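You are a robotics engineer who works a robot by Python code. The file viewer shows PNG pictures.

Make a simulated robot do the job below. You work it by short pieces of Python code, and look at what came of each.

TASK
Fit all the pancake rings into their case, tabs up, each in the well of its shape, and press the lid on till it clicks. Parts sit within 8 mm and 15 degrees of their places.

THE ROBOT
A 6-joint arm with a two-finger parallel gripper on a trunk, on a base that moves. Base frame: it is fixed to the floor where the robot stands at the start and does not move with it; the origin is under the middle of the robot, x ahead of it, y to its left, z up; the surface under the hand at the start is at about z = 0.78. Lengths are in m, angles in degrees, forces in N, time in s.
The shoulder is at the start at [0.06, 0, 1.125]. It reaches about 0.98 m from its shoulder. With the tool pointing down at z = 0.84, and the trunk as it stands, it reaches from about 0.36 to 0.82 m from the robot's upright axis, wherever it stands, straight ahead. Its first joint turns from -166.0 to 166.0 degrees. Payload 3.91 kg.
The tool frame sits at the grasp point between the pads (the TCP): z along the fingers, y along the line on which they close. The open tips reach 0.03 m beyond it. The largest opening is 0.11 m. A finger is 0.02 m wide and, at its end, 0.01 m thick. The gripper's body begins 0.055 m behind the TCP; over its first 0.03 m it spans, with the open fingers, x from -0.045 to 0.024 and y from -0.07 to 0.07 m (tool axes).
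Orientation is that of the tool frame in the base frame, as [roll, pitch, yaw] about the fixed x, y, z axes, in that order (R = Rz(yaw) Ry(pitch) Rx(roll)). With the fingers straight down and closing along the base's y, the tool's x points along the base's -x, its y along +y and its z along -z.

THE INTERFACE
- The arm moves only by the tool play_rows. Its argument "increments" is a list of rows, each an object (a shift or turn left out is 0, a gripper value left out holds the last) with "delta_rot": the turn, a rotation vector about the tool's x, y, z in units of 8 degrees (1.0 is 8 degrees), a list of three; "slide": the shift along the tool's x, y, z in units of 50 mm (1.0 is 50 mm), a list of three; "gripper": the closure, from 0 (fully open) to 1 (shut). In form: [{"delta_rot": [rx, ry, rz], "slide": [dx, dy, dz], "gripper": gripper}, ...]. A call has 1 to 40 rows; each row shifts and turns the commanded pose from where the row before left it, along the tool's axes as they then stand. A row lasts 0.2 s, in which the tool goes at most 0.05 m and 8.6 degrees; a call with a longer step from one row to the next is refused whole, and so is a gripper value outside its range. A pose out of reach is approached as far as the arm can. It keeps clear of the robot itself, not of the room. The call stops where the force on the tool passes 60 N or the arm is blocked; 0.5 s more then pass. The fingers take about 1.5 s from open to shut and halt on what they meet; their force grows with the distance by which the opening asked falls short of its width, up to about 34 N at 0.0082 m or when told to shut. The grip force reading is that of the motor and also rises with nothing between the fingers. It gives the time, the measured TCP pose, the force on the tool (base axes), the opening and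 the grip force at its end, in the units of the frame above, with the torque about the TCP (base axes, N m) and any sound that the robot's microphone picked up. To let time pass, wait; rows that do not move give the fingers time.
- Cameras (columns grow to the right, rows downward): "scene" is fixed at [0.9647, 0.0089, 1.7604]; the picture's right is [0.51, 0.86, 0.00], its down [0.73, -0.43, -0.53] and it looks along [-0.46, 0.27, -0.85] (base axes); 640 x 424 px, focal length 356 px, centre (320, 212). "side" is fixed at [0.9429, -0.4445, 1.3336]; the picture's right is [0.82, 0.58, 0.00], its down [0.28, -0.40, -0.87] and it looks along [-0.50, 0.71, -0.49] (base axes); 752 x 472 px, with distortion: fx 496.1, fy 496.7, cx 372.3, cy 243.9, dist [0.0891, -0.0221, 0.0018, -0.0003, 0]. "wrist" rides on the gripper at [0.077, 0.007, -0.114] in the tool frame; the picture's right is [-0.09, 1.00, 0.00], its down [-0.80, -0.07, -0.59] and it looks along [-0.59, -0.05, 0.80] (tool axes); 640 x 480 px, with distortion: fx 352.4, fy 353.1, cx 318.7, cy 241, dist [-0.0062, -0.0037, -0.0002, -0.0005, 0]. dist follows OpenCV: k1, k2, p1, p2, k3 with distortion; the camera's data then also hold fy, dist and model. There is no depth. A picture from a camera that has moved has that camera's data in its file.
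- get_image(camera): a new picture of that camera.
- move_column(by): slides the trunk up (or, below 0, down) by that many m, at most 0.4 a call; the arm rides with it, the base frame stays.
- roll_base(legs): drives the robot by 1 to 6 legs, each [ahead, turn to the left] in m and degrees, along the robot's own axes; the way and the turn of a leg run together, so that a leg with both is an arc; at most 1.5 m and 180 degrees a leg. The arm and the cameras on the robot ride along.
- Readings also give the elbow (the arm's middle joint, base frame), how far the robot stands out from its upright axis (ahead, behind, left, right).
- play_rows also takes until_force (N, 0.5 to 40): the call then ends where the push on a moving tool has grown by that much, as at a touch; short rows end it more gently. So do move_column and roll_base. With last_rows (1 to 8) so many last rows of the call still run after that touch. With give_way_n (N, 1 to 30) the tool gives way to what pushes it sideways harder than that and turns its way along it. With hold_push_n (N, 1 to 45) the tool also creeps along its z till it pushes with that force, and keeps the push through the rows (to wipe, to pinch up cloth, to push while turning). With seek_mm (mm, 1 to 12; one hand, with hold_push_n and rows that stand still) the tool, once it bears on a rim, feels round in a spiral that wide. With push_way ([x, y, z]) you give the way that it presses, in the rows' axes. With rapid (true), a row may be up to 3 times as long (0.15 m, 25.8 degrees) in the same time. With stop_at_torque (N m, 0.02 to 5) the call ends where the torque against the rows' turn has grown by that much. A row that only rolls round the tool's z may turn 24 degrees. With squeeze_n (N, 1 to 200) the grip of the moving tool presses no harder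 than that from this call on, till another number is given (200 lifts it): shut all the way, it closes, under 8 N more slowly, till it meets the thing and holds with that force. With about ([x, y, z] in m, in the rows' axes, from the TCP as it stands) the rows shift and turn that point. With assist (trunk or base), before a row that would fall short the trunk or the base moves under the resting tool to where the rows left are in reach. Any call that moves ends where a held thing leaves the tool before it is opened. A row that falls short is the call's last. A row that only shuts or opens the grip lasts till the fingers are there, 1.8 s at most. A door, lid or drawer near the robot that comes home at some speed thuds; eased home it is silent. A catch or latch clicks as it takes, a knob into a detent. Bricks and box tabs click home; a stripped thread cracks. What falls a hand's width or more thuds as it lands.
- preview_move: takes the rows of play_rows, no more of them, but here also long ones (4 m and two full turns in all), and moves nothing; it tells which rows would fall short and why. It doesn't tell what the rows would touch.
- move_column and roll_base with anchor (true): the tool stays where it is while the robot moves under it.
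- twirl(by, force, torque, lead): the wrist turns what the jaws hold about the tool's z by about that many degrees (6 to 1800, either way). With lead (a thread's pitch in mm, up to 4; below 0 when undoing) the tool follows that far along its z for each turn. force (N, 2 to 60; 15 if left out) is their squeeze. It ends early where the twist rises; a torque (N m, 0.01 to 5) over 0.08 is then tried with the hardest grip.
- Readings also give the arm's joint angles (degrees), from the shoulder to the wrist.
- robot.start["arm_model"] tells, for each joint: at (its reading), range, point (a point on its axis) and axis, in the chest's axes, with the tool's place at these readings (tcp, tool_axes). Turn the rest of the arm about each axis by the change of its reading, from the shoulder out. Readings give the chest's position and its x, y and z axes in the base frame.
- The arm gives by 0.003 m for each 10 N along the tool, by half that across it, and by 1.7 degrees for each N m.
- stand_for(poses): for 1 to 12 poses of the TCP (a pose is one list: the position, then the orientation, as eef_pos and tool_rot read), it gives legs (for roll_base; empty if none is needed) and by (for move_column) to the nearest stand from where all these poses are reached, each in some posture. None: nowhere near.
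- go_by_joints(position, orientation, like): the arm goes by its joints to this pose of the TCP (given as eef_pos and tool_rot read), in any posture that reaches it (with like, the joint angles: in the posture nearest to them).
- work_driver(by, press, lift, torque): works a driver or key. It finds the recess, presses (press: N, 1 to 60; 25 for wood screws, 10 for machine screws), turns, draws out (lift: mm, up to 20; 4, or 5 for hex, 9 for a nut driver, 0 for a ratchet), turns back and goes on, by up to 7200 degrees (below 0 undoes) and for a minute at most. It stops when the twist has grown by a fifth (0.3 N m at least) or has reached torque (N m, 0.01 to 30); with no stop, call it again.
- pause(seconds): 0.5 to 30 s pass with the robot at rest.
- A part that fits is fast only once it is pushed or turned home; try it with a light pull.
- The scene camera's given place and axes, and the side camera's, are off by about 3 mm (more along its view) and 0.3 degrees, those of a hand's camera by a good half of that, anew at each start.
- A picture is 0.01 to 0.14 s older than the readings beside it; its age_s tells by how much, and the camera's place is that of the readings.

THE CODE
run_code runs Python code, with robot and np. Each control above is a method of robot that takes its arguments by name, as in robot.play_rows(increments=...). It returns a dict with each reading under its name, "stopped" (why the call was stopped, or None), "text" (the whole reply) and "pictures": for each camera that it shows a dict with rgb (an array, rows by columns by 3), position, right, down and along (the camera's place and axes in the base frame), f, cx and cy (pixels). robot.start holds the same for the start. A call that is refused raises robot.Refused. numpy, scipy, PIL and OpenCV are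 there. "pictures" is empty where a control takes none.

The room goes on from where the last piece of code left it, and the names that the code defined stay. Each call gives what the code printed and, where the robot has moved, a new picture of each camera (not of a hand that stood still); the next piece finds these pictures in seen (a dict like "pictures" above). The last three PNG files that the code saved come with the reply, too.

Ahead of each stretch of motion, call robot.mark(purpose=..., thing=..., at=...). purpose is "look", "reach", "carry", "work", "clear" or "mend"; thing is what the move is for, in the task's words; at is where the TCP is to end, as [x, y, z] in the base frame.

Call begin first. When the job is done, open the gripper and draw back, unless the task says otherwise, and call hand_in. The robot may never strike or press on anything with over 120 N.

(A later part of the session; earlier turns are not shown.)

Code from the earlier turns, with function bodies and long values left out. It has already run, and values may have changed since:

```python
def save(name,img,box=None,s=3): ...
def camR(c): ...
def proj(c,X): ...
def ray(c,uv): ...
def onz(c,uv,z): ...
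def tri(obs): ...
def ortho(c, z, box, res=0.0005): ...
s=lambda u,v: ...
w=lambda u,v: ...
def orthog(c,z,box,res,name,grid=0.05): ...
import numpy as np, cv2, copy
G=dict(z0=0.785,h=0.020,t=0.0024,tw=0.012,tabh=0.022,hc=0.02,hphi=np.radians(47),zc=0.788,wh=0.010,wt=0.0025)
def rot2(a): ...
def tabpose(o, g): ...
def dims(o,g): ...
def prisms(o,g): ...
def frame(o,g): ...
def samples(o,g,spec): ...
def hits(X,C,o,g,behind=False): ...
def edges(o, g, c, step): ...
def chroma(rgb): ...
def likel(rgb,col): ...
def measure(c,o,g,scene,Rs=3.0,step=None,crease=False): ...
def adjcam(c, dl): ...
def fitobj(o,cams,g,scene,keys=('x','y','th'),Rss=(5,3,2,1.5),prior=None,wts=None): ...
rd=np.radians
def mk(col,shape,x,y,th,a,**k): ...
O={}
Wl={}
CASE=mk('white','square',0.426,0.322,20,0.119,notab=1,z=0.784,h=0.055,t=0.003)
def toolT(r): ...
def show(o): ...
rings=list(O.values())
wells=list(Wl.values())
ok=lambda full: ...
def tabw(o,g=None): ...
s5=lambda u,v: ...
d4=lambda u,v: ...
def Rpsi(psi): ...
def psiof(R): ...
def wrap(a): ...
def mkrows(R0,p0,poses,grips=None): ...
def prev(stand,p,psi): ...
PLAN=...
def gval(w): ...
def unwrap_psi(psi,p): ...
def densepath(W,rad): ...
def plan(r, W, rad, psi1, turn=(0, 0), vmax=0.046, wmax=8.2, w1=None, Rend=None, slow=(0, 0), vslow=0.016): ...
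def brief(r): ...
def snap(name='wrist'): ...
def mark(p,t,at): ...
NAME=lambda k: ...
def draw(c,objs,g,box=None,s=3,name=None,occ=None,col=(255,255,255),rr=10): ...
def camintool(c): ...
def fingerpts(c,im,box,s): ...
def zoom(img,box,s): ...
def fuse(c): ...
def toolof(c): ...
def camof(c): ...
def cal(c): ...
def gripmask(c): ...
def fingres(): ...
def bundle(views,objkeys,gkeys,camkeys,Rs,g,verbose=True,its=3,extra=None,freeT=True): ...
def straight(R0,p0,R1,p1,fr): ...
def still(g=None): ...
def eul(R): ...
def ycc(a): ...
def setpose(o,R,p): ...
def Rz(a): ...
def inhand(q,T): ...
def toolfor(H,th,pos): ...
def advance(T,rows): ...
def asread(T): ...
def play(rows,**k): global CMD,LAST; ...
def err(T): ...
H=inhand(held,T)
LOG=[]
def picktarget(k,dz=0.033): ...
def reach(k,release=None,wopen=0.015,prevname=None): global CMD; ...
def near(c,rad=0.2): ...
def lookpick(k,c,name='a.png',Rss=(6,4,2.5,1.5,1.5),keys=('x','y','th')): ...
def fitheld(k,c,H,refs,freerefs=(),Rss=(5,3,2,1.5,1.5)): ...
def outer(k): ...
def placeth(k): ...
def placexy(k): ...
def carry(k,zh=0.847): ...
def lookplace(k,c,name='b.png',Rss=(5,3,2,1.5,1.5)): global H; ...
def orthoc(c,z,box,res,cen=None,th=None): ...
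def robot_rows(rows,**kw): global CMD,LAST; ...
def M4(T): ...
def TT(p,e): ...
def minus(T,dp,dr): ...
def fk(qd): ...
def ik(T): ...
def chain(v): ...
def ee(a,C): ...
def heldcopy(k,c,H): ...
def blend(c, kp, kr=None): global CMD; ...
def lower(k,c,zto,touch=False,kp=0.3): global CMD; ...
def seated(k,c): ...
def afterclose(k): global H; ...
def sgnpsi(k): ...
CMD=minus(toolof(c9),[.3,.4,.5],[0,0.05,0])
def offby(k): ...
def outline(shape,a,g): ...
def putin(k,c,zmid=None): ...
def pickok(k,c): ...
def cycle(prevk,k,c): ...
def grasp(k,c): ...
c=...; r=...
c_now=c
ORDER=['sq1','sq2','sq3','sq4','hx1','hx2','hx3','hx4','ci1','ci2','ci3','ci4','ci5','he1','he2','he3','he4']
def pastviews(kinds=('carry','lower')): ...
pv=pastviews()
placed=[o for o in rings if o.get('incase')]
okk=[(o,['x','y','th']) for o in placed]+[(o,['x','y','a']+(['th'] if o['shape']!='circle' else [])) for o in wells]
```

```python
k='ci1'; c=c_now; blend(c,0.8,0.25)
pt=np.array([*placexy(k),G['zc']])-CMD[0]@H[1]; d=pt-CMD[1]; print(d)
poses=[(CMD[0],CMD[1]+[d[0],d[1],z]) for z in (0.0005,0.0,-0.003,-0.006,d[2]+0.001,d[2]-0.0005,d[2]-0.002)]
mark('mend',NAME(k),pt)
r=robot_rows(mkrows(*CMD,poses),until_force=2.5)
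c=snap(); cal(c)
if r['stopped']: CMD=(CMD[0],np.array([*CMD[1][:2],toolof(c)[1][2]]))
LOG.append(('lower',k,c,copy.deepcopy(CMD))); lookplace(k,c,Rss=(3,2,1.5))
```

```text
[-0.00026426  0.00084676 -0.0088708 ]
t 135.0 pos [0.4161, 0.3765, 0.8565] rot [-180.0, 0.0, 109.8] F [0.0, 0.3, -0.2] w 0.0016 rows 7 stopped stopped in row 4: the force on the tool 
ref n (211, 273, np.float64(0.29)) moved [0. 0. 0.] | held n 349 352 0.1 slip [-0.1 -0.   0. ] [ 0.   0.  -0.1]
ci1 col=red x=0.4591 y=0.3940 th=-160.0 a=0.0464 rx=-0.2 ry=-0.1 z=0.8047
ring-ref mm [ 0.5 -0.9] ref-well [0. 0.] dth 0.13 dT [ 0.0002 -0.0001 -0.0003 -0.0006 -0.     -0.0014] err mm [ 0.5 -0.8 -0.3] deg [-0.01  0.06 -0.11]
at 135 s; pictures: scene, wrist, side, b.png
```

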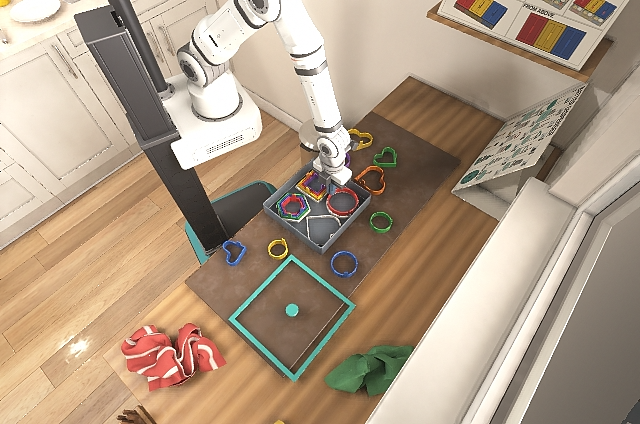

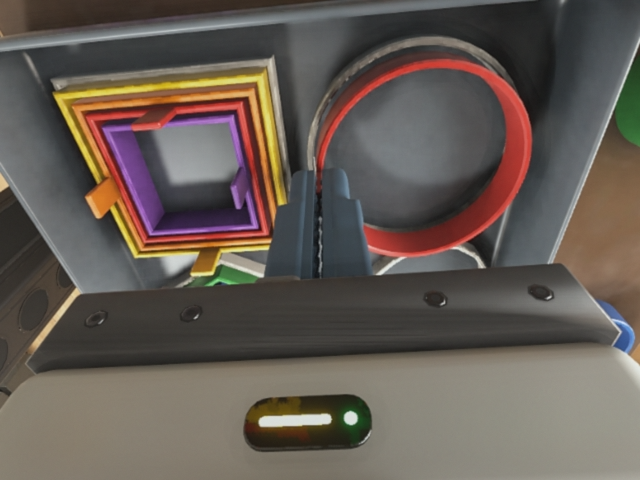

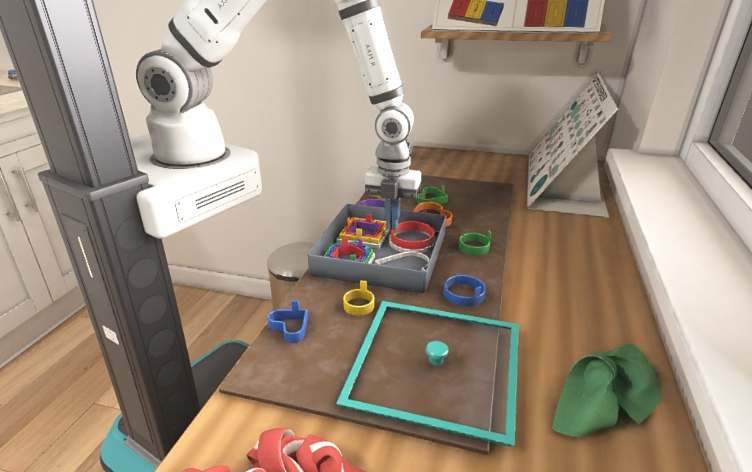

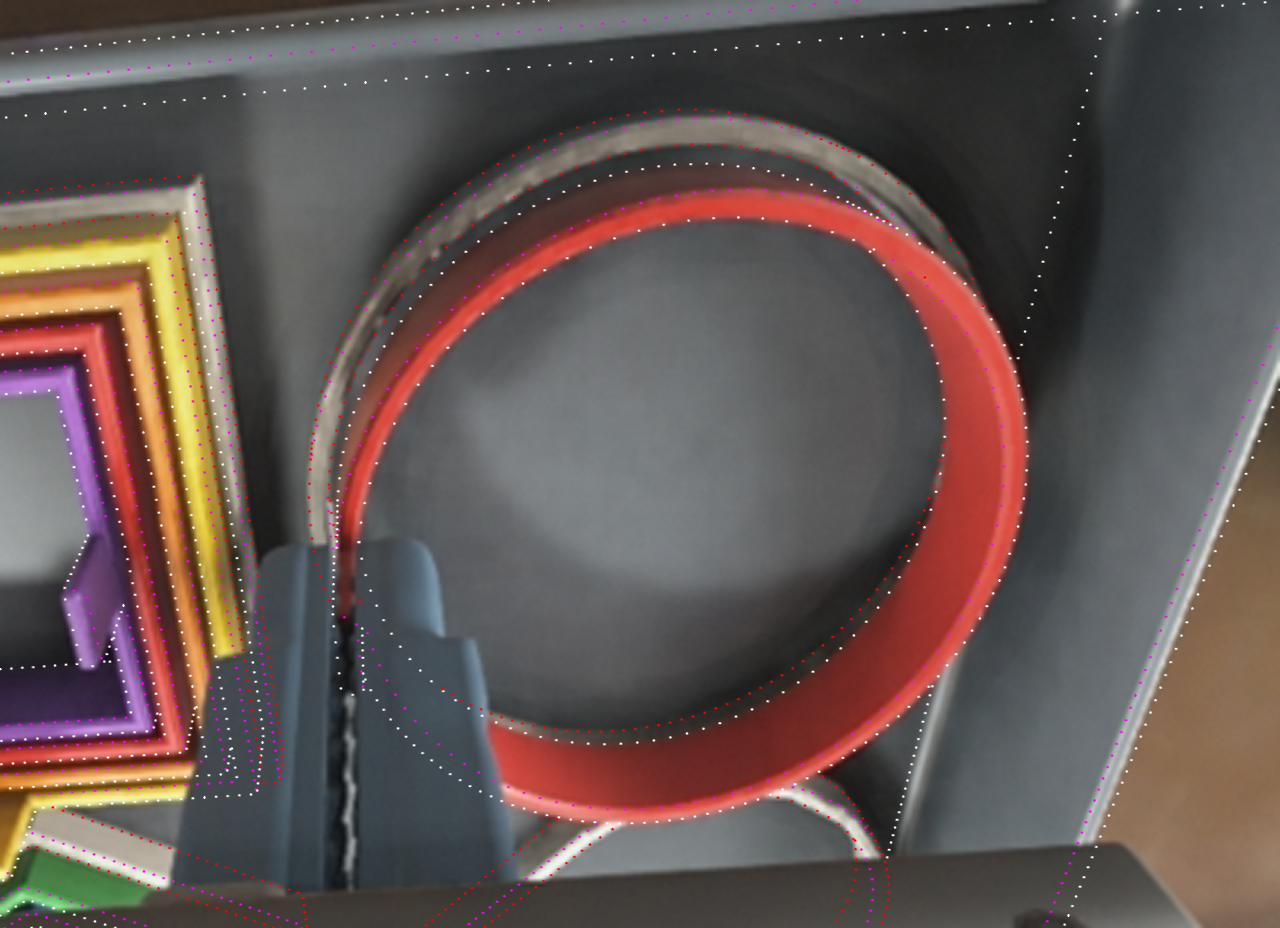

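```python
poses=[(CMD[0],CMD[1]+[-0.0004,0.0008,0.0012]),(CMD[0],CMD[1]+[-0.0004,0.0008,0.0012])]
r=robot_rows(mkrows(*CMD,poses)); print(r['joint angles'])
c=snap(); cal(c); LOG.append(('lower',k,c,copy.deepcopy(CMD))); lookplace(k,c,Rss=(4,3,2,1.5))
```

```text
t 135.5 pos [0.4133, 0.3776, 0.8563] rot [-180.0, 0.0, 109.8] F [-0.8, 0.0, 0.2] w 0.0016 rows 2 stopped 
[65.5, 41.3, 0.0, 119.9, 0.0, 18.9, 95.6]
ref n (91, 187, np.float64(0.51)) moved [0. 0. 0.] | held n 349 352 0.1 slip [-0.1  0.   0.1] [ 0.  -0.  -0.1]
ci1 col=red x=0.4577 y=0.3958 th=-159.9 a=0.0464 rx=-0.3 ry=-0.2 z=0.8048
ring-ref mm [-0.9  0.8] ref-well [0. 0.] dth 0.22 dT [ 0.0012  0.0007  0.0001  0.0001  0.0002 -0.0018] err mm [-0.5  0.2 -1.2] deg [ 0.05  0.11 -0.12]
at 136 s; pictures: scene, wrist, side, b.png
```

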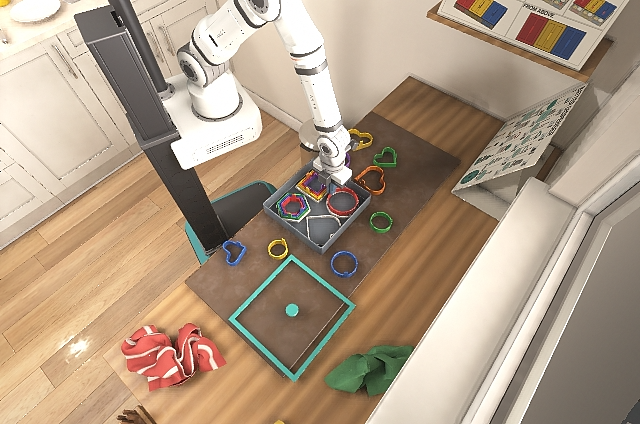

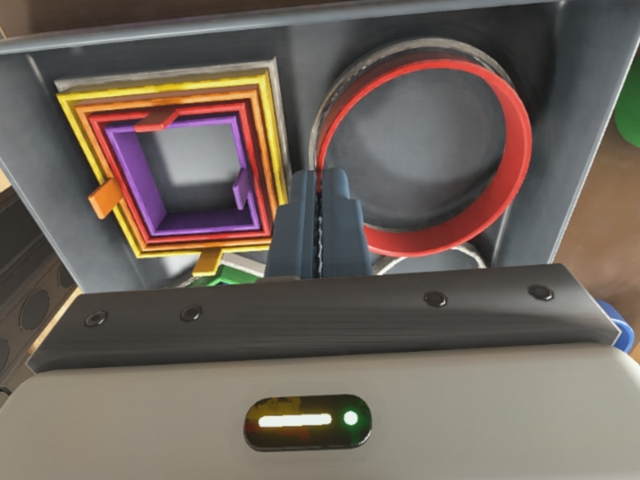

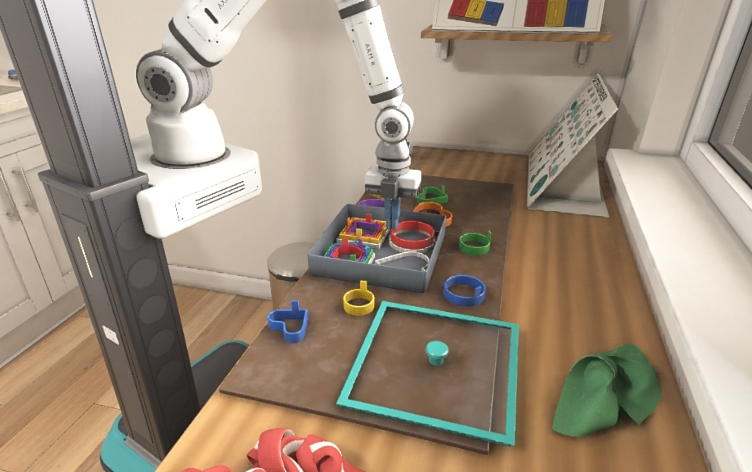

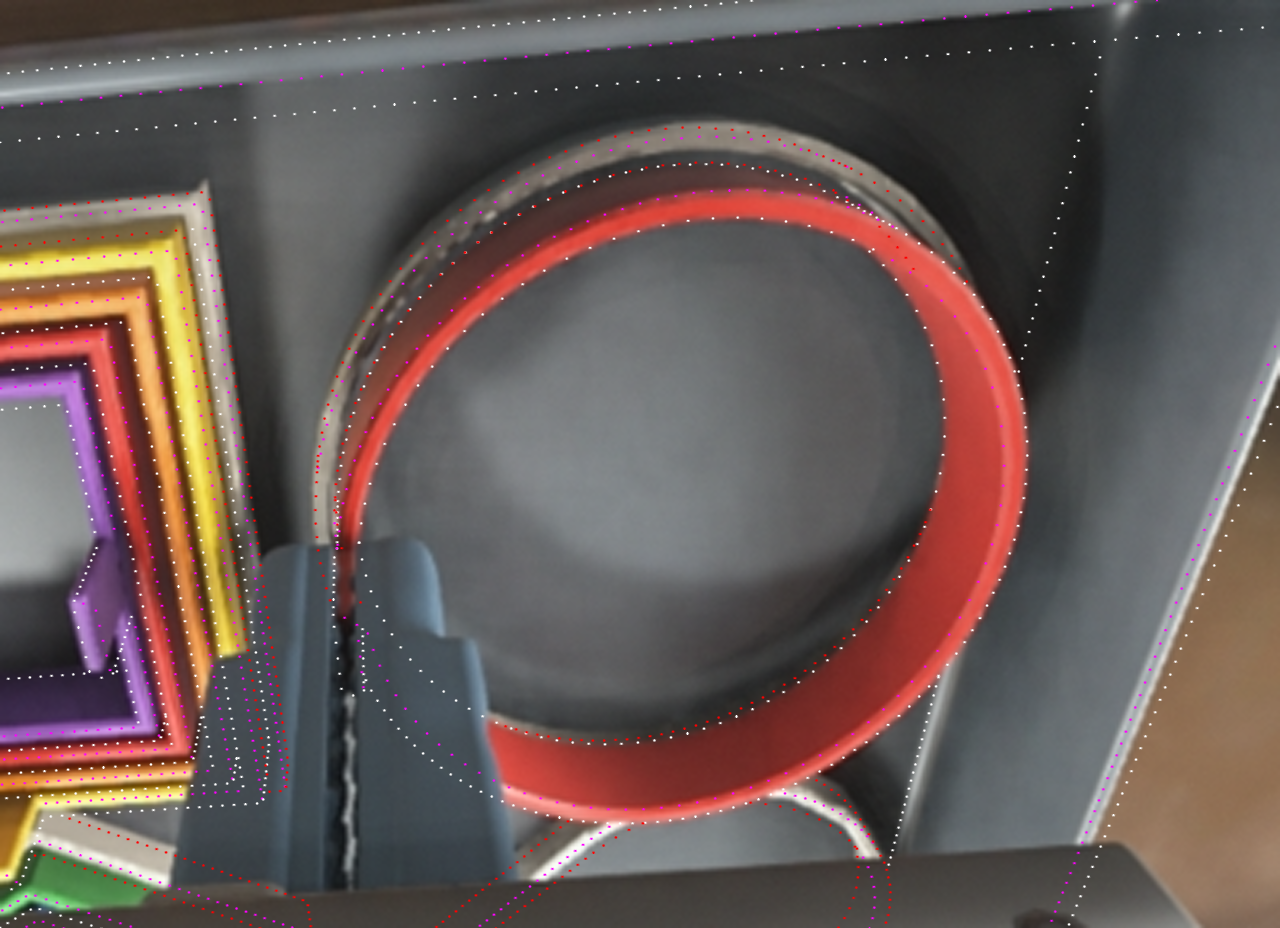

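```python
_measure=measure
def measure(c,o,g,scene,Rs=3.0,step=None,crease=False):
    if not o.get('well'): return _measure(c,o,g,scene,Rs,step,crease)
    m=_measure(c,o,g,scene,Rs,step,True)
    if m is None: return None
    s_=m['spec'][:,3]==1
    if not s_.any(): return None
    return {k_:(v_[s_] if k_!='nall' else v_) for k_,v_ in m.items()}
pv=pastviews()
okk=[(o,['x','y','th']) for o in placed]+[(o,['x','y','a']+(['th'] if o['shape']!='circle' else [])) for o in wells]
for Rs in(3,2,1.5): bundle(pv,okk,['wh','wt'],[],Rs,G,its=2)
print(show(G))
for k_,o in Wl.items(): print(k_,show(o))
for v_,_,sc_ in pv[-5:]:
    hq=sc_[-1]; q=dict(Wl['circle']); sc2=[q]+[x for x in sc_ if x is not Wl['circle']]
    res=fitobj(q,[cal(v_)],G,sc2,keys=('x','y'),Rss=(4,2.5,1.5)); res2=fitobj(hq,[cal(v_)],G,sc2,keys=('x','y'),Rss=(3,1.5))
    print(res,res2,'well-map',np.round([(q['x']-Wl['circle']['x'])*1e3,(q['y']-Wl['circle']['y'])*1e3],1),'ring-well',np.round([(hq['x']-q['x'])*1e3,(hq['y']-q['y'])*1e3],1),round(hq['z'],4),np.round(v_['dT'][:3]*1e3,1))
lookplace(k,c,'b.png',Rss=(2,1.5))
save('a.png',c['rgb'],(290,20,550,270),5)
```

```text
3 {'wrist': (31979, 0.29)}
2 {'wrist': (30052, 0.25)}
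1.5 {'wrist': (28532, 0.23)}
z0=0.7906 h=0.0188 t=0.0030 tw=0.0118 tabh=0.0188 hc=0.0223 hphi=45.4 zc=0.7960 wh=0.0087 wt=0.0030 he=216.3 pad=0.0006
square col=white x=0.3529 y=0.3581 th=19.3 a=0.0477
hex col=white x=0.3906 y=0.2506 th=19.4 a=0.0478
circle col=white x=0.4586 y=0.3952 th=0.0 a=0.0507
heart col=white x=0.5140 y=0.2940 th=199.5 a=0.0345
{'n': 328, 'nall': 512, 'rms': 0.49} {'n': 353, 'nall': 353, 'rms': 0.3} well-map [-0. -0.] ring-well [-0.1 -1.4] 0.8452 [0.7 0.5 0.2]
{'n': 180, 'nall': 375, 'rms': 0.44} {'n': 348, 'nall': 354, 'rms': 0.35} well-map [-0.3  0.9] ring-well [ 1.4 -0.5] 0.8086 [0.2 0.2 0.7]
{'n': 170, 'nall': 356, 'rms': 0.56} {'n': 350, 'nall': 353, 'rms': 0.29} well-map [-0.1  0.1] ring-well [ 0.4 -1.2] 0.8046 [ 0.3  0.2 -0.2]
{'n': 171, 'nall': 357, 'rms': 0.5} {'n': 349, 'nall': 353, 'rms': 0.28} well-map [-0.   0.1] ring-well [ 0.6 -1.1] 0.8046 [ 0.2  0.1 -0.1]
{'n': 164, 'nall': 345, 'rms': 0.48} {'n': 349, 'nall': 353, 'rms': 0.27} well-map [-0.6  0.8] ring-well [-0.1 -0.6] 0.8048 [1.3 0.5 0.2]
ref n (127, 305, np.float64(1.56)) moved [0. 0. 0.] | held n 349 352 0.09 slip [-0.  0.  0.] [ 0.  -0.   0.1]
ci1 col=red x=0.4579 y=0.3953 th=-159.9 a=0.0464 rx=-0.2 ry=-0.2 z=0.8052
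ring-ref mm [-0.7  0.1] ref-well [0. 0.] dth 0.24 dT [ 0.0015  0.0003  0.0004 -0.0001  0.0001 -0.0004] err mm [-0.2 -0.3 -0.9] deg [ 0.04  0.1  -0.04]
at 136 s; pictures: b.png, a.png
```

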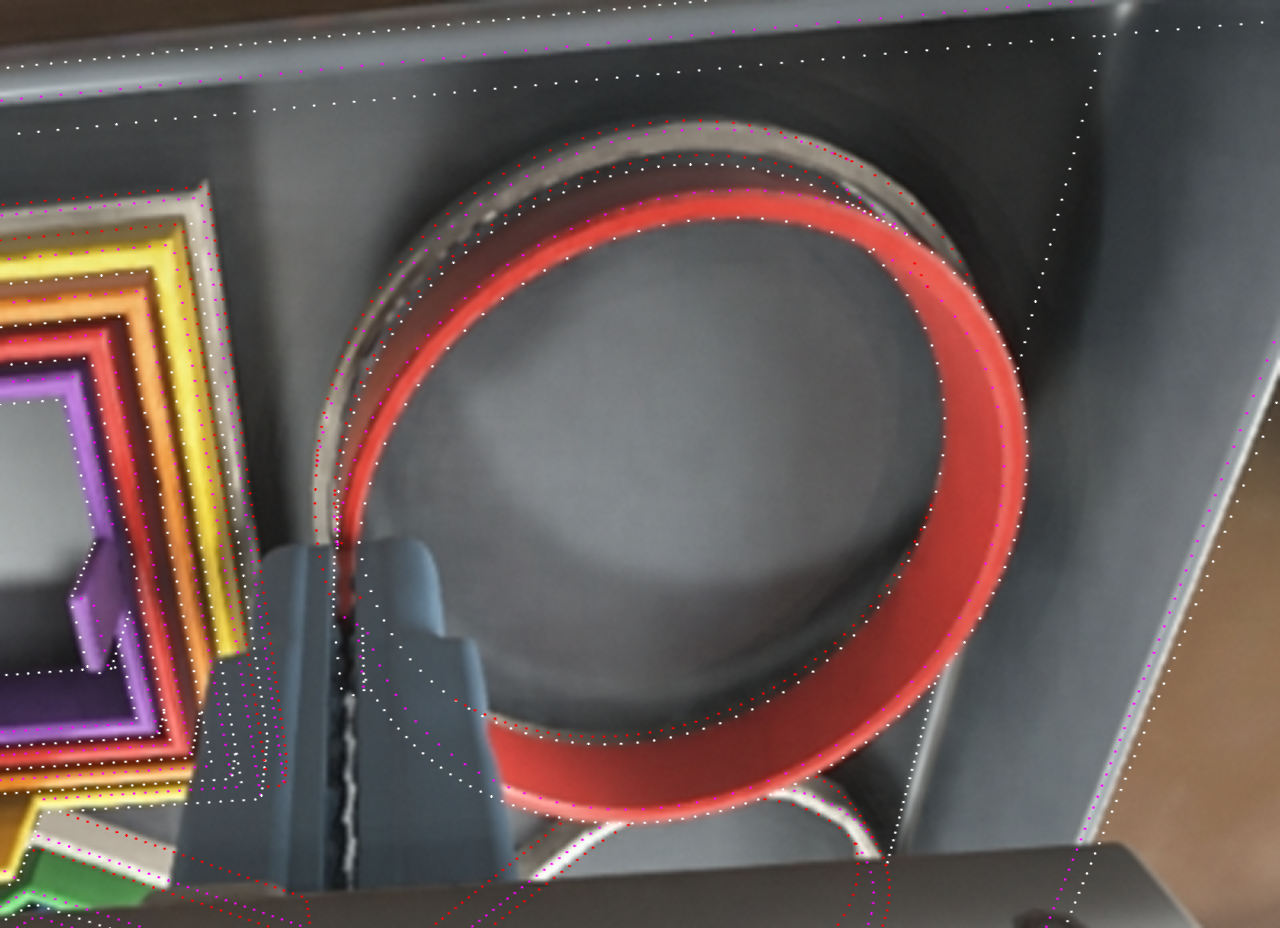

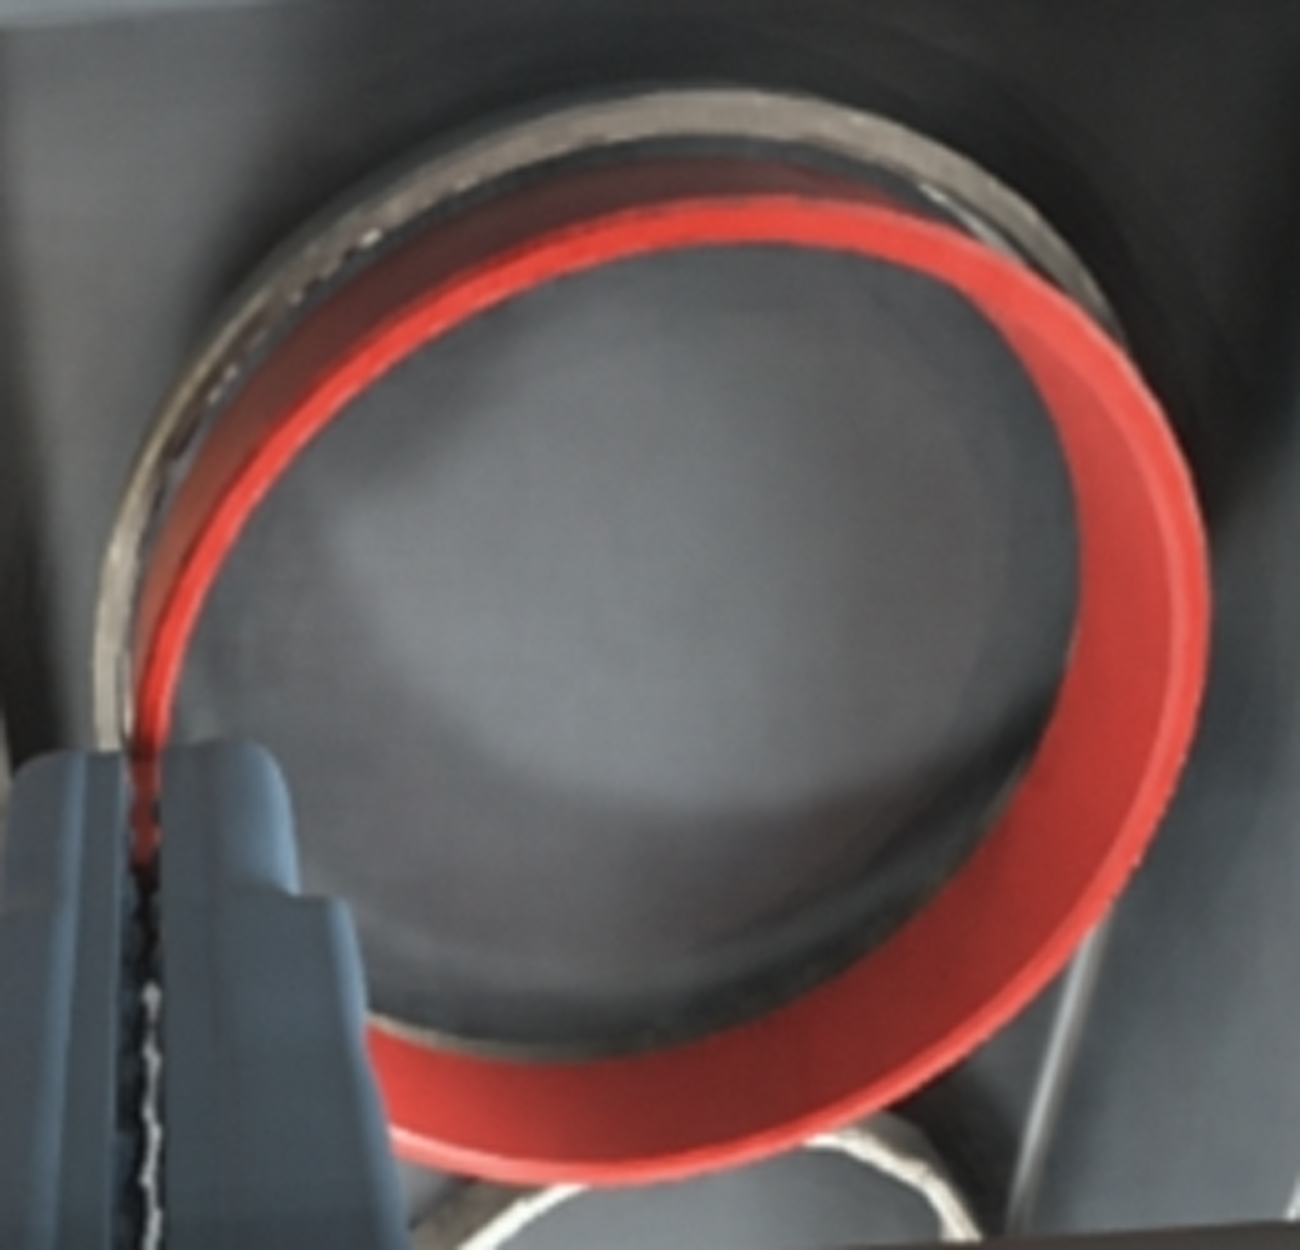

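```python
dz=(G['zc']-(CMD[0]@H[1])[2])-CMD[1][2]; print(dz)
poses=[(CMD[0],CMD[1]+[0,0,z]) for z in (-0.003,-0.006,dz+0.001,dz-0.0005,dz-0.002)]
mark('carry',NAME(k),CMD[1]+[0,0,dz])
r=robot_rows(mkrows(*CMD,poses),until_force=2.5)
c=snap(); cal(c)
if r['stopped']: CMD=(CMD[0],np.array([*CMD[1][:2],toolof(c)[1][2]]))
LOG.append(('lower',k,c,copy.deepcopy(CMD))); lookplace(k,c,Rss=(4,3,2,1.5))
```

```text
-0.010105481254261472
t 137.1 pos [0.4148, 0.3782, 0.8477] rot [179.9, 0.1, 109.9] F [0.4, -0.2, 0.7] w 0.0016 rows 5 stopped stopped in row 5: the force on the tool 
ref n (182, 283, np.float64(0.36)) moved [0. 0. 0.] | held n 283 288 0.18 slip [-0.   0.  -0.1] [-0.1  0.  -0.1]
ci1 col=red x=0.4586 y=0.3951 th=-159.8 a=0.0464 rx=-0.2 ry=-0.0 z=0.7963
ring-ref mm [ 0.  -0.1] ref-well [0. 0.] dth 0.29 dT [ 0.001  -0.0005  0.0003 -0.0006  0.0005 -0.0013] err mm [ 0.4 -0.4  0.3] deg [-0.03  0.01 -0.06]
at 137 s; pictures: scene, wrist, side, b.png
```

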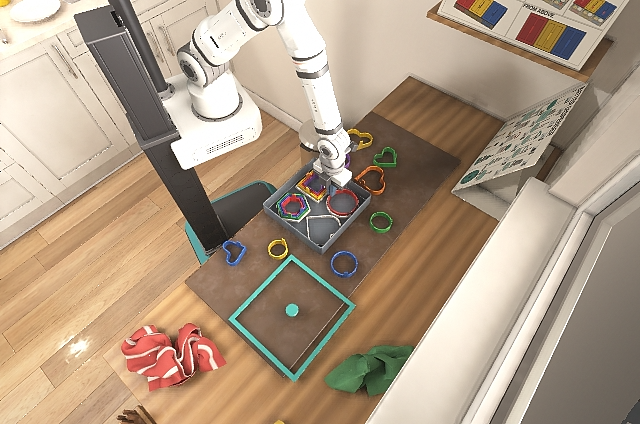

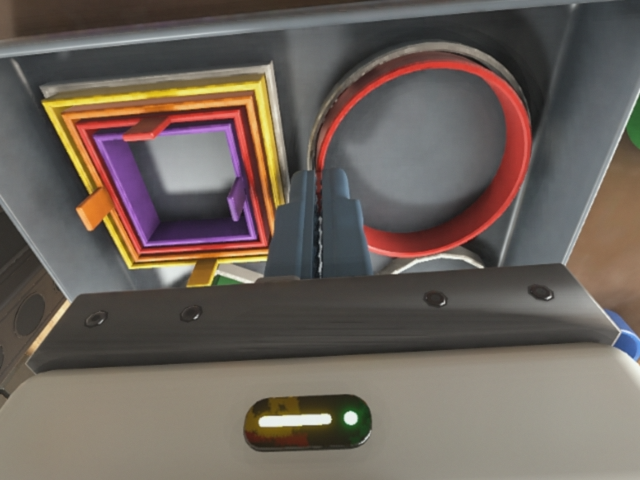

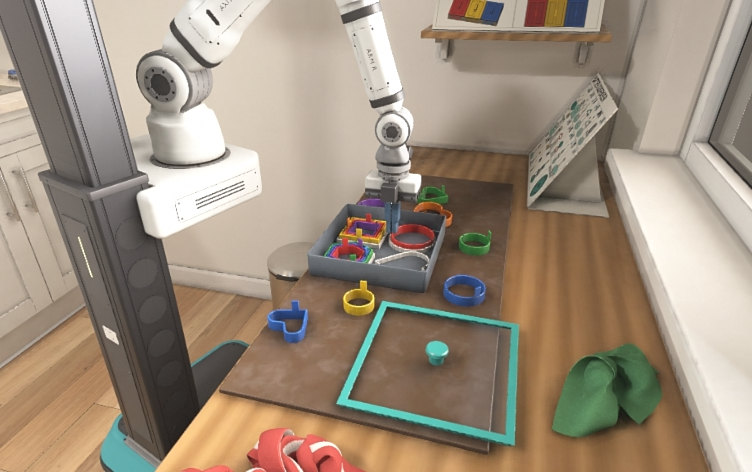

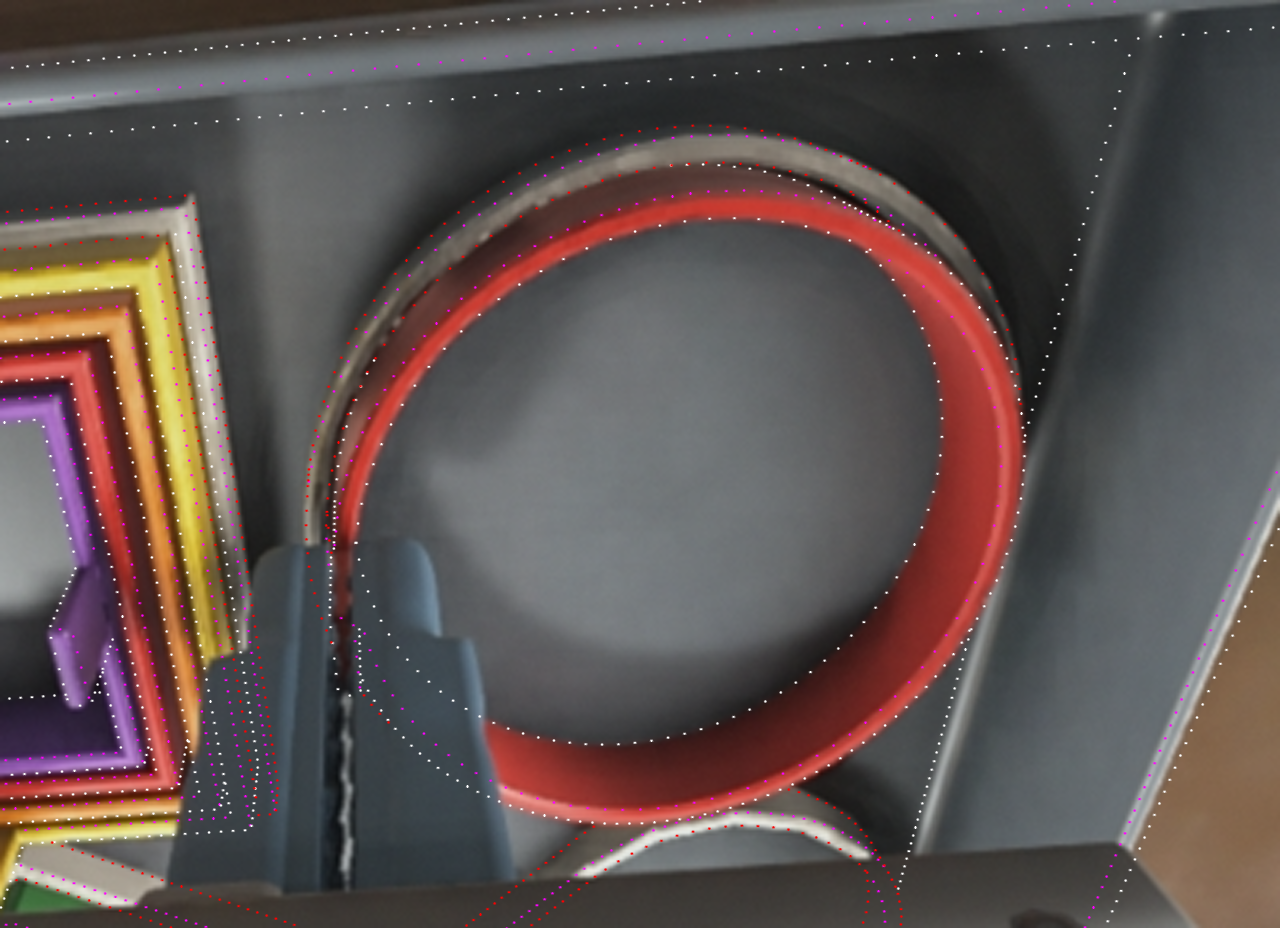

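```python
seated('ci1',c)
c=reach('ci2',release=0.009,prevname=NAME('ci1')); lookpick('ci2',c,'c.png',keys=('x','y'))
```

```text
t 137.9 pos [0.4145, 0.3779, 0.8484] rot [179.9, 0.1, 109.9] F [0.4, -0.1, -0.1] w 0.0091 gf 0.0 stopped None J7 95.8 []
t 140.9 pos [0.2916, 0.4366, 0.8769] rot [180.0, 0.2, 176.4] F [0.0, -0.3, 0.4] w 0.0152 gf 0.1 stopped None J7 45.7 []
err mm [-1.9  0.4  0.8] deg [-0.05 -0.23  0.13]
fit n 344 / 344 med 0.14 neighbours 0
ci2 col=purple x=0.2949 y=0.4785 th=-93.7 a=0.0414 moved [-1.3  0.8  0. ] dT [-0.     -0.      0.0003  0.0002 -0.0001  0.    ]
tab in tool [-0.3  0.5 67.6] yaw err -0.1 tool [-179.97    0.24  176.4 ]
at 141 s; pictures: scene, wrist, side, c.png
```

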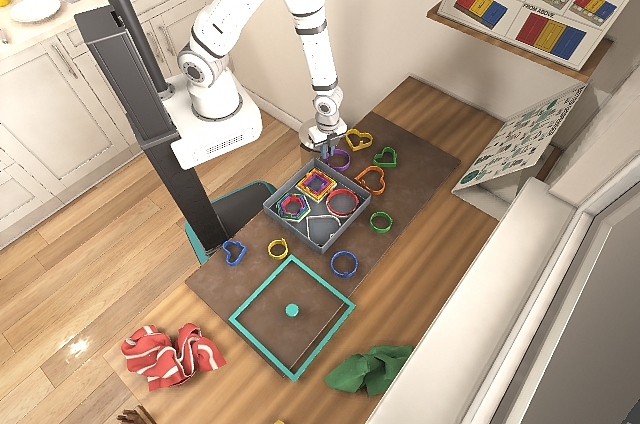

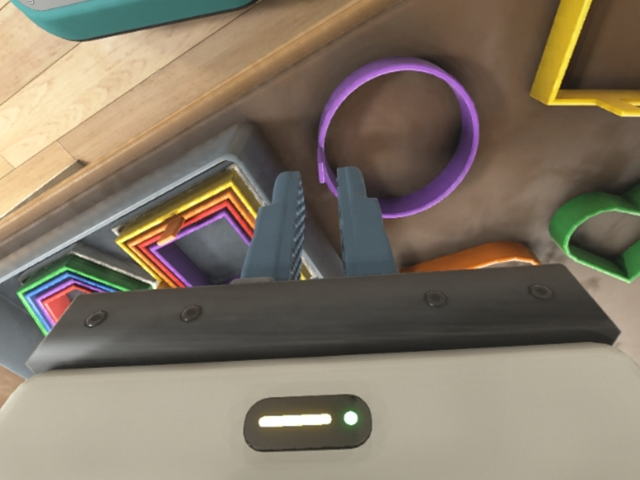

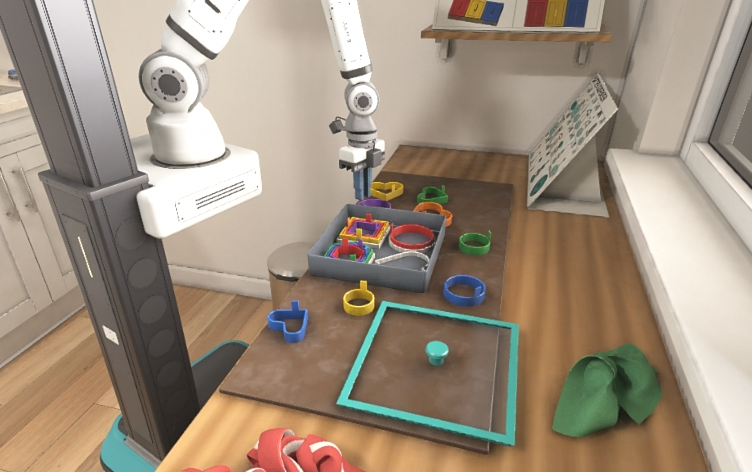

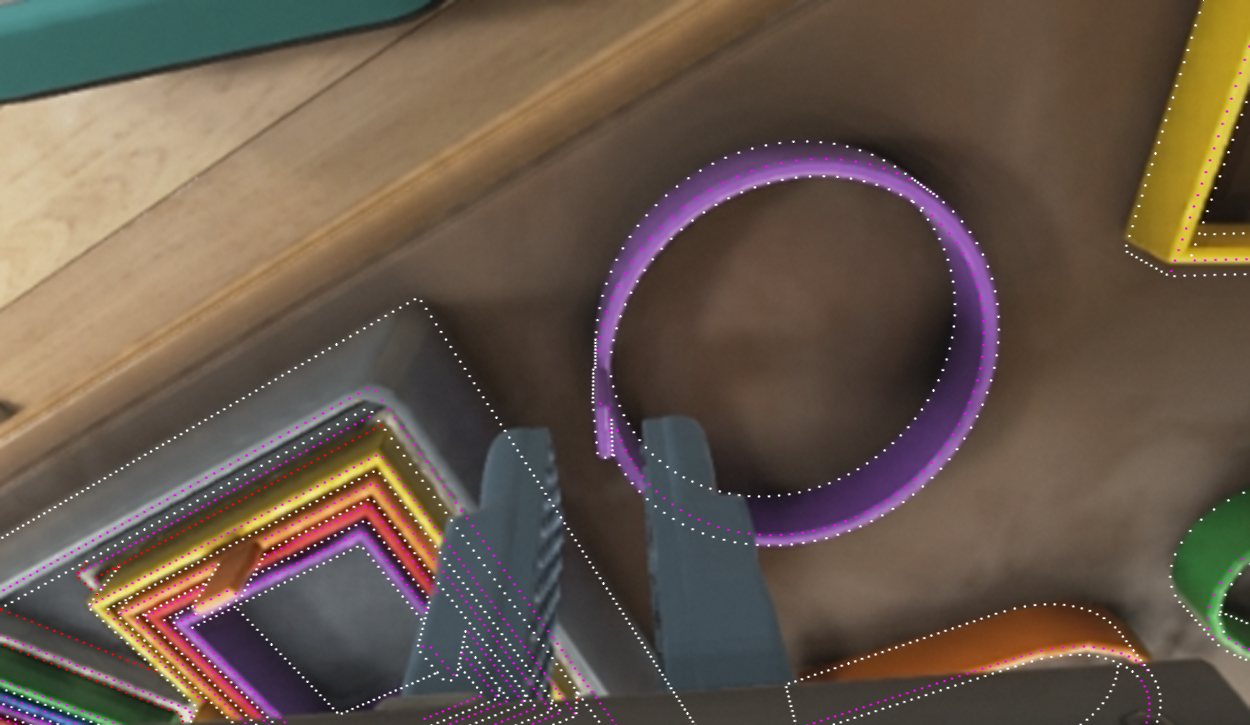

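```python
def grasp(k,c,w=None):
    blend(c,0.25,0.2); Rt,pt=picktarget(k)
    big=abs(wrap(psiof(Rt)-psiof(CMD[0])))>rd(6)
    fr=[(.35,.12),(.8,.35),(1,.62),(1,.85),(1,.96),(1,1)] if big else [(.7,.25),(1,.6),(1,.85),(1,.96),(1,1)]
    r=play(mkrows(*CMD,straight(*CMD,Rt,pt,fr),None if w is None else [gval(w)]*len(fr))+[still(1)])
    assert 0.0008<r['width']<0.003 and r['stopped'] is None
    return afterclose(k)
c=grasp('ci2',c,0.011); c=carry('ci2'); c=putin('ci2',c)
```

```text
t 142.8 pos [0.2912, 0.4381, 0.8422] rot [180.0, 0.2, 176.4] F [-0.3, 0.7, -0.3] w 0.0015 gf 33.6 stopped None J7 46.3 []
err mm [-0.8  0.9  0.5] deg [-0.08 -0.22  0.13] tab in tool [-1.1 -0.2 33.5] tool [-179.94    0.22  176.4 ] dT [-0.     -0.      0.0002  0.0001 -0.0002 -0.    ]
t 145.1 pos [0.4535, 0.3535, 0.8989] rot [180.0, 0.2, 176.4] F [0.2, -0.4, -0.1] w 0.0015 gf 34.3 stopped None J7 24.4 []
err mm [-0.9 -0.5 -0.2] deg [0.   0.05 0.13]
ref n (264, 269, np.float64(0.16)) moved [-0.4 -0.8  0. ] | held n 298 301 0.09 slip [ 0.1 -0.1 -0.2] [ 0.1  0.2 -0. ]
ci2 col=purple x=0.4577 y=0.3942 th=-93.6 a=0.0414 rx=-0.2 ry=-0.1 z=0.8471
ring-ref mm [-0.6 -0.1] ref-well [-0.4 -0.9] dth 0.13 dT [ 0.0002 -0.0004  0.0001 -0.0001  0.0006 -0.    ] err mm [-0.7 -0.9 -0. ] deg [-0.    0.09  0.13]
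shift [  0.   -0.2 -28.3]
t 147.1 pos [0.4543, 0.3516, 0.8698] rot [180.0, 0.2, 176.4] F [0.8, -0.1, -0.2] w 0.0015 rows 7 stopped 
ref n (200, 205, np.float64(0.24)) moved [0. 0. 0.] | held n 287 292 0.08 slip [ 0.  0. -0.] [ 0.   0.1 -0. ]
ci2 col=purple x=0.4578 y=0.3930 th=-93.6 a=0.0414 rx=-0.3 ry=-0.0 z=0.8185
ring-ref mm [-0.5 -1.3] ref-well [-0.4 -0.9] dth 0.17 dT [ 0.0002  0.0001  0.0004  0.0006  0.0004 -0.0006] err mm [-0.3 -1.6 -0.3] deg [0.03 0.17 0.11]
shift [  0.3   1.  -22.6]
t 149.2 pos [0.4554, 0.3544, 0.8481] rot [180.0, 0.2, 176.4] F [0.4, 0.3, 0.9] w 0.0015 rows 8 stopped stopped in row 8: the force on the tool 
ref n (207, 212, np.float64(0.22)) moved [0. 0. 0.] | held n 229 246 0.18 slip [-0.   0.1  0.2] [-0.1  0.  -0. ]
ci2 col=purple x=0.4588 y=0.3944 th=-93.5 a=0.0414 rx=-0.3 ry=0.1 z=0.7962
ring-ref mm [0.5 0.1] ref-well [-0.4 -0.9] dth 0.18 dT [-0.0002 -0.0008  0.      0.0008  0.0005 -0.0002] err mm [ 0.5 -0.2  0. ] deg [-0.01  0.12  0.07]
at 149 s; pictures: scene, wrist, side, a.png, b.png
```

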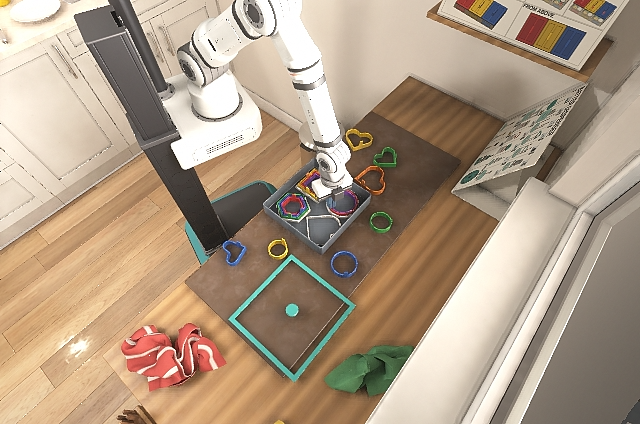

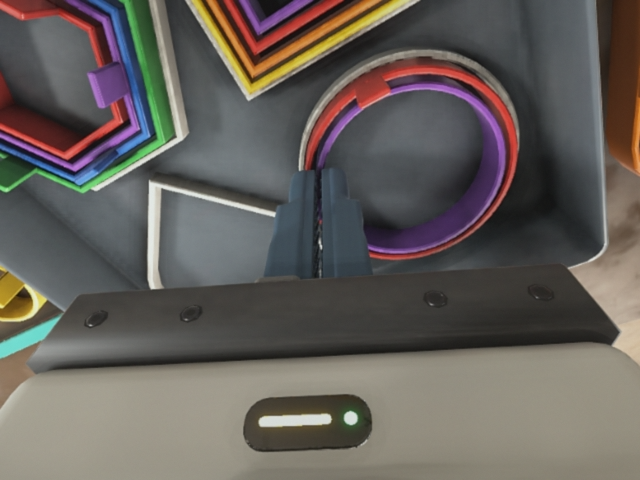

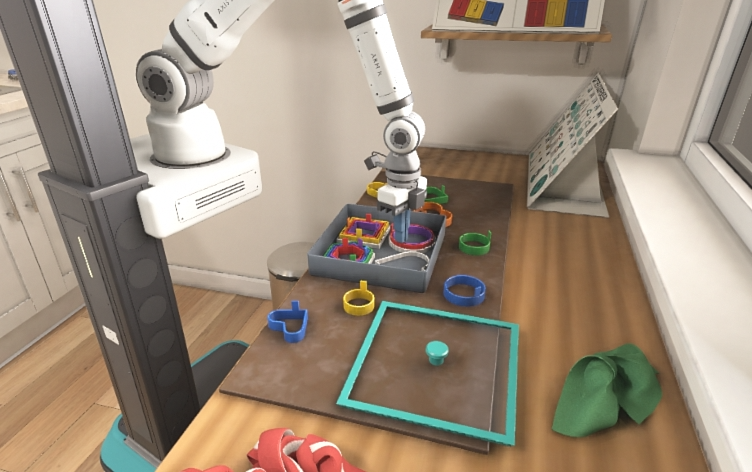

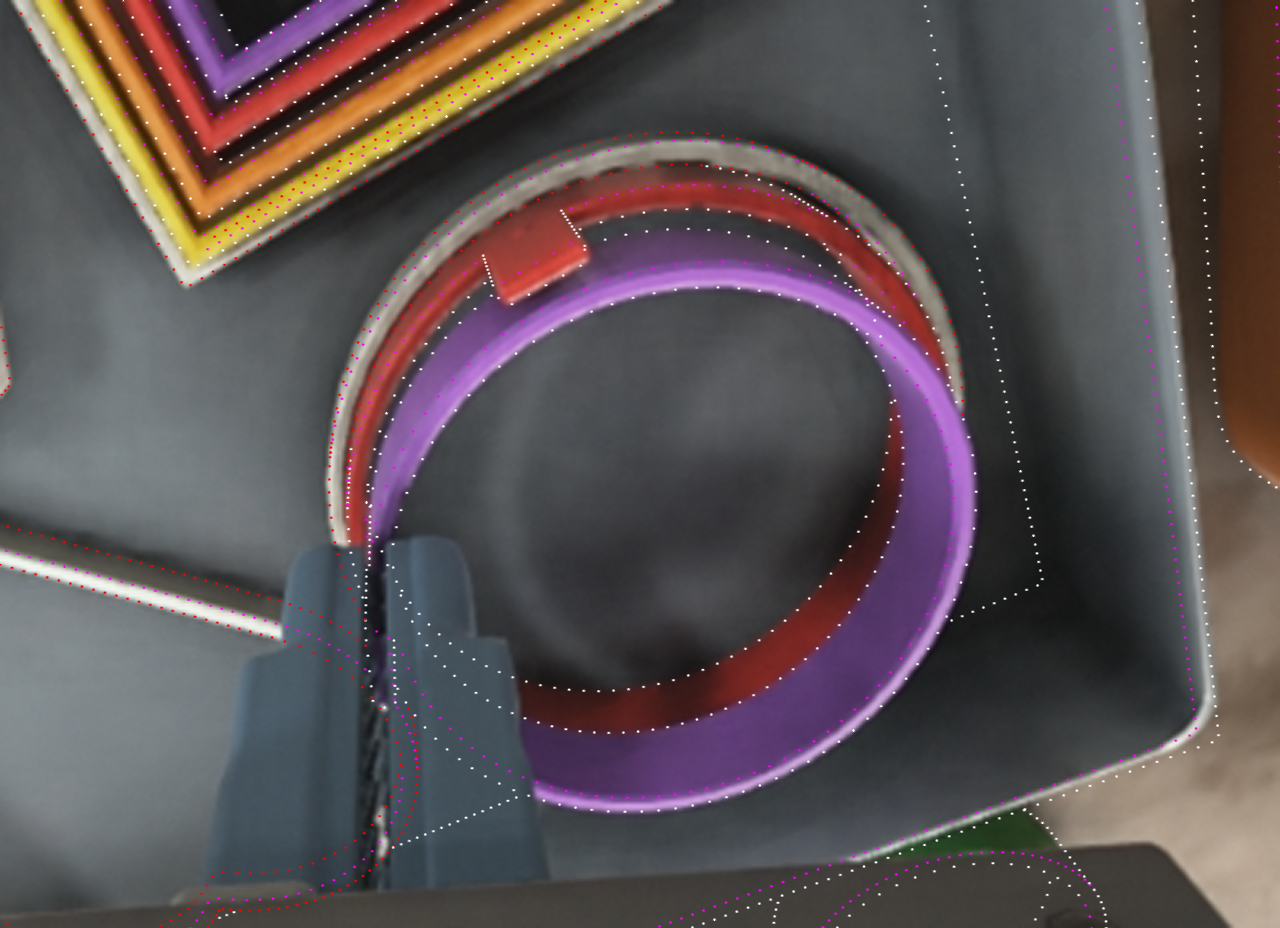

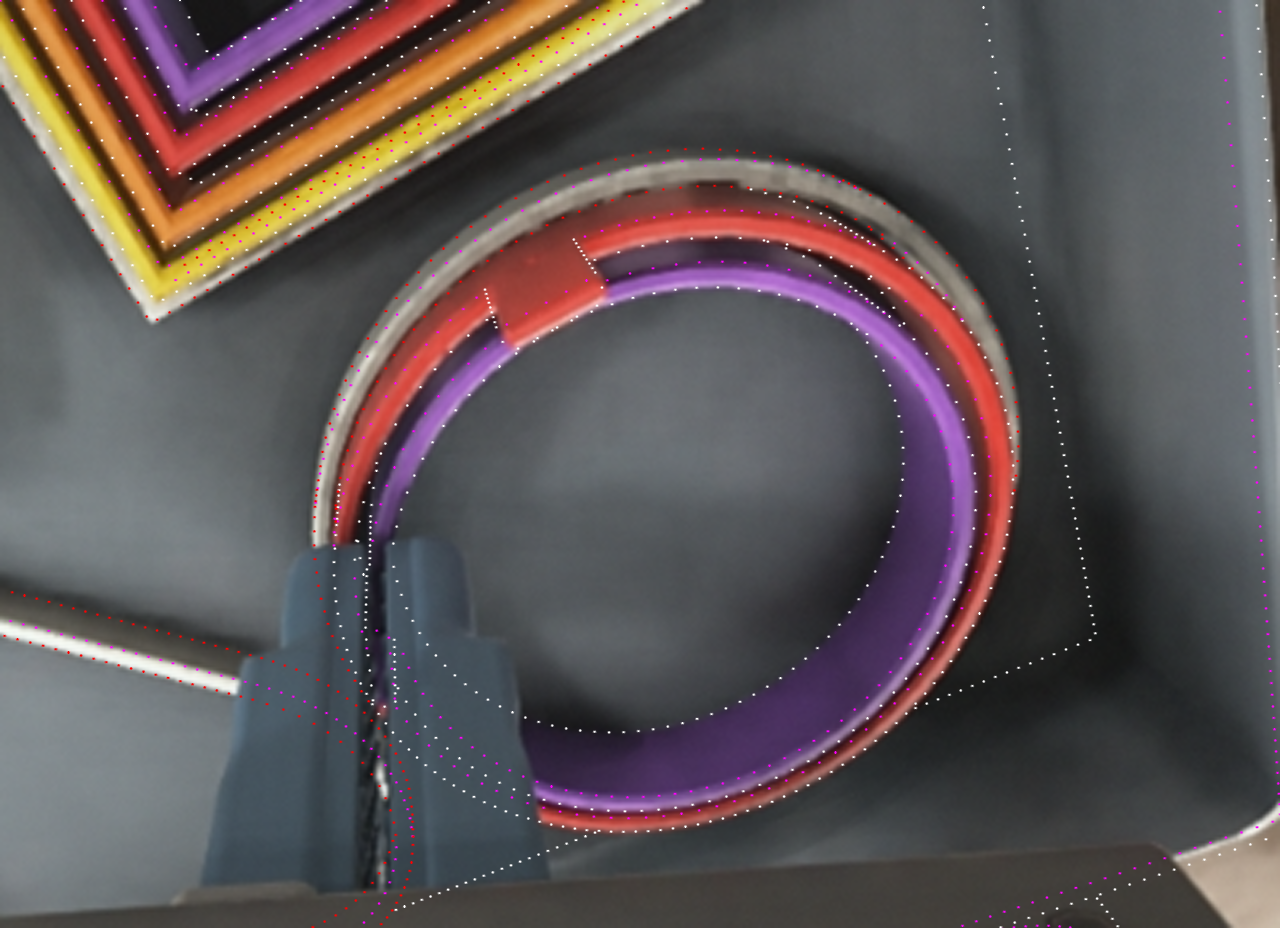

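```python
seated('ci2',c)
c=reach('ci3',release=0.009,prevname=NAME('ci2')); lookpick('ci3',c,'c.png',keys=('x','y'))
```

```text
t 150.0 pos [0.457, 0.3535, 0.848] rot [180.0, 0.2, 176.4] F [-0.1, 0.1, -1.3] w 0.0093 gf 0.0 stopped None J7 24.3 []
t 153.0 pos [0.6715, 0.2674, 0.8759] rot [180.0, 0.0, -116.9] F [-0.4, -0.8, 0.2] w 0.0152 gf 0.0 stopped None J7 -56.2 []
err mm [ 0.4 -1.7  0.2] deg [-0.02 -0.09 -0.19]
fit n 296 / 298 med 0.15 neighbours 0
ci3 col=blue x=0.6390 y=0.2862 th=-26.7 a=0.0364 moved [0.4 1.  0. ] dT [ 0.     -0.      0.0002  0.0001  0.     -0.    ]
tab in tool [-2.4  1.4 66.9] yaw err 0.2 tool [-179.91    0.02 -116.9 ]
at 153 s; pictures: scene, wrist, side, c.png
```

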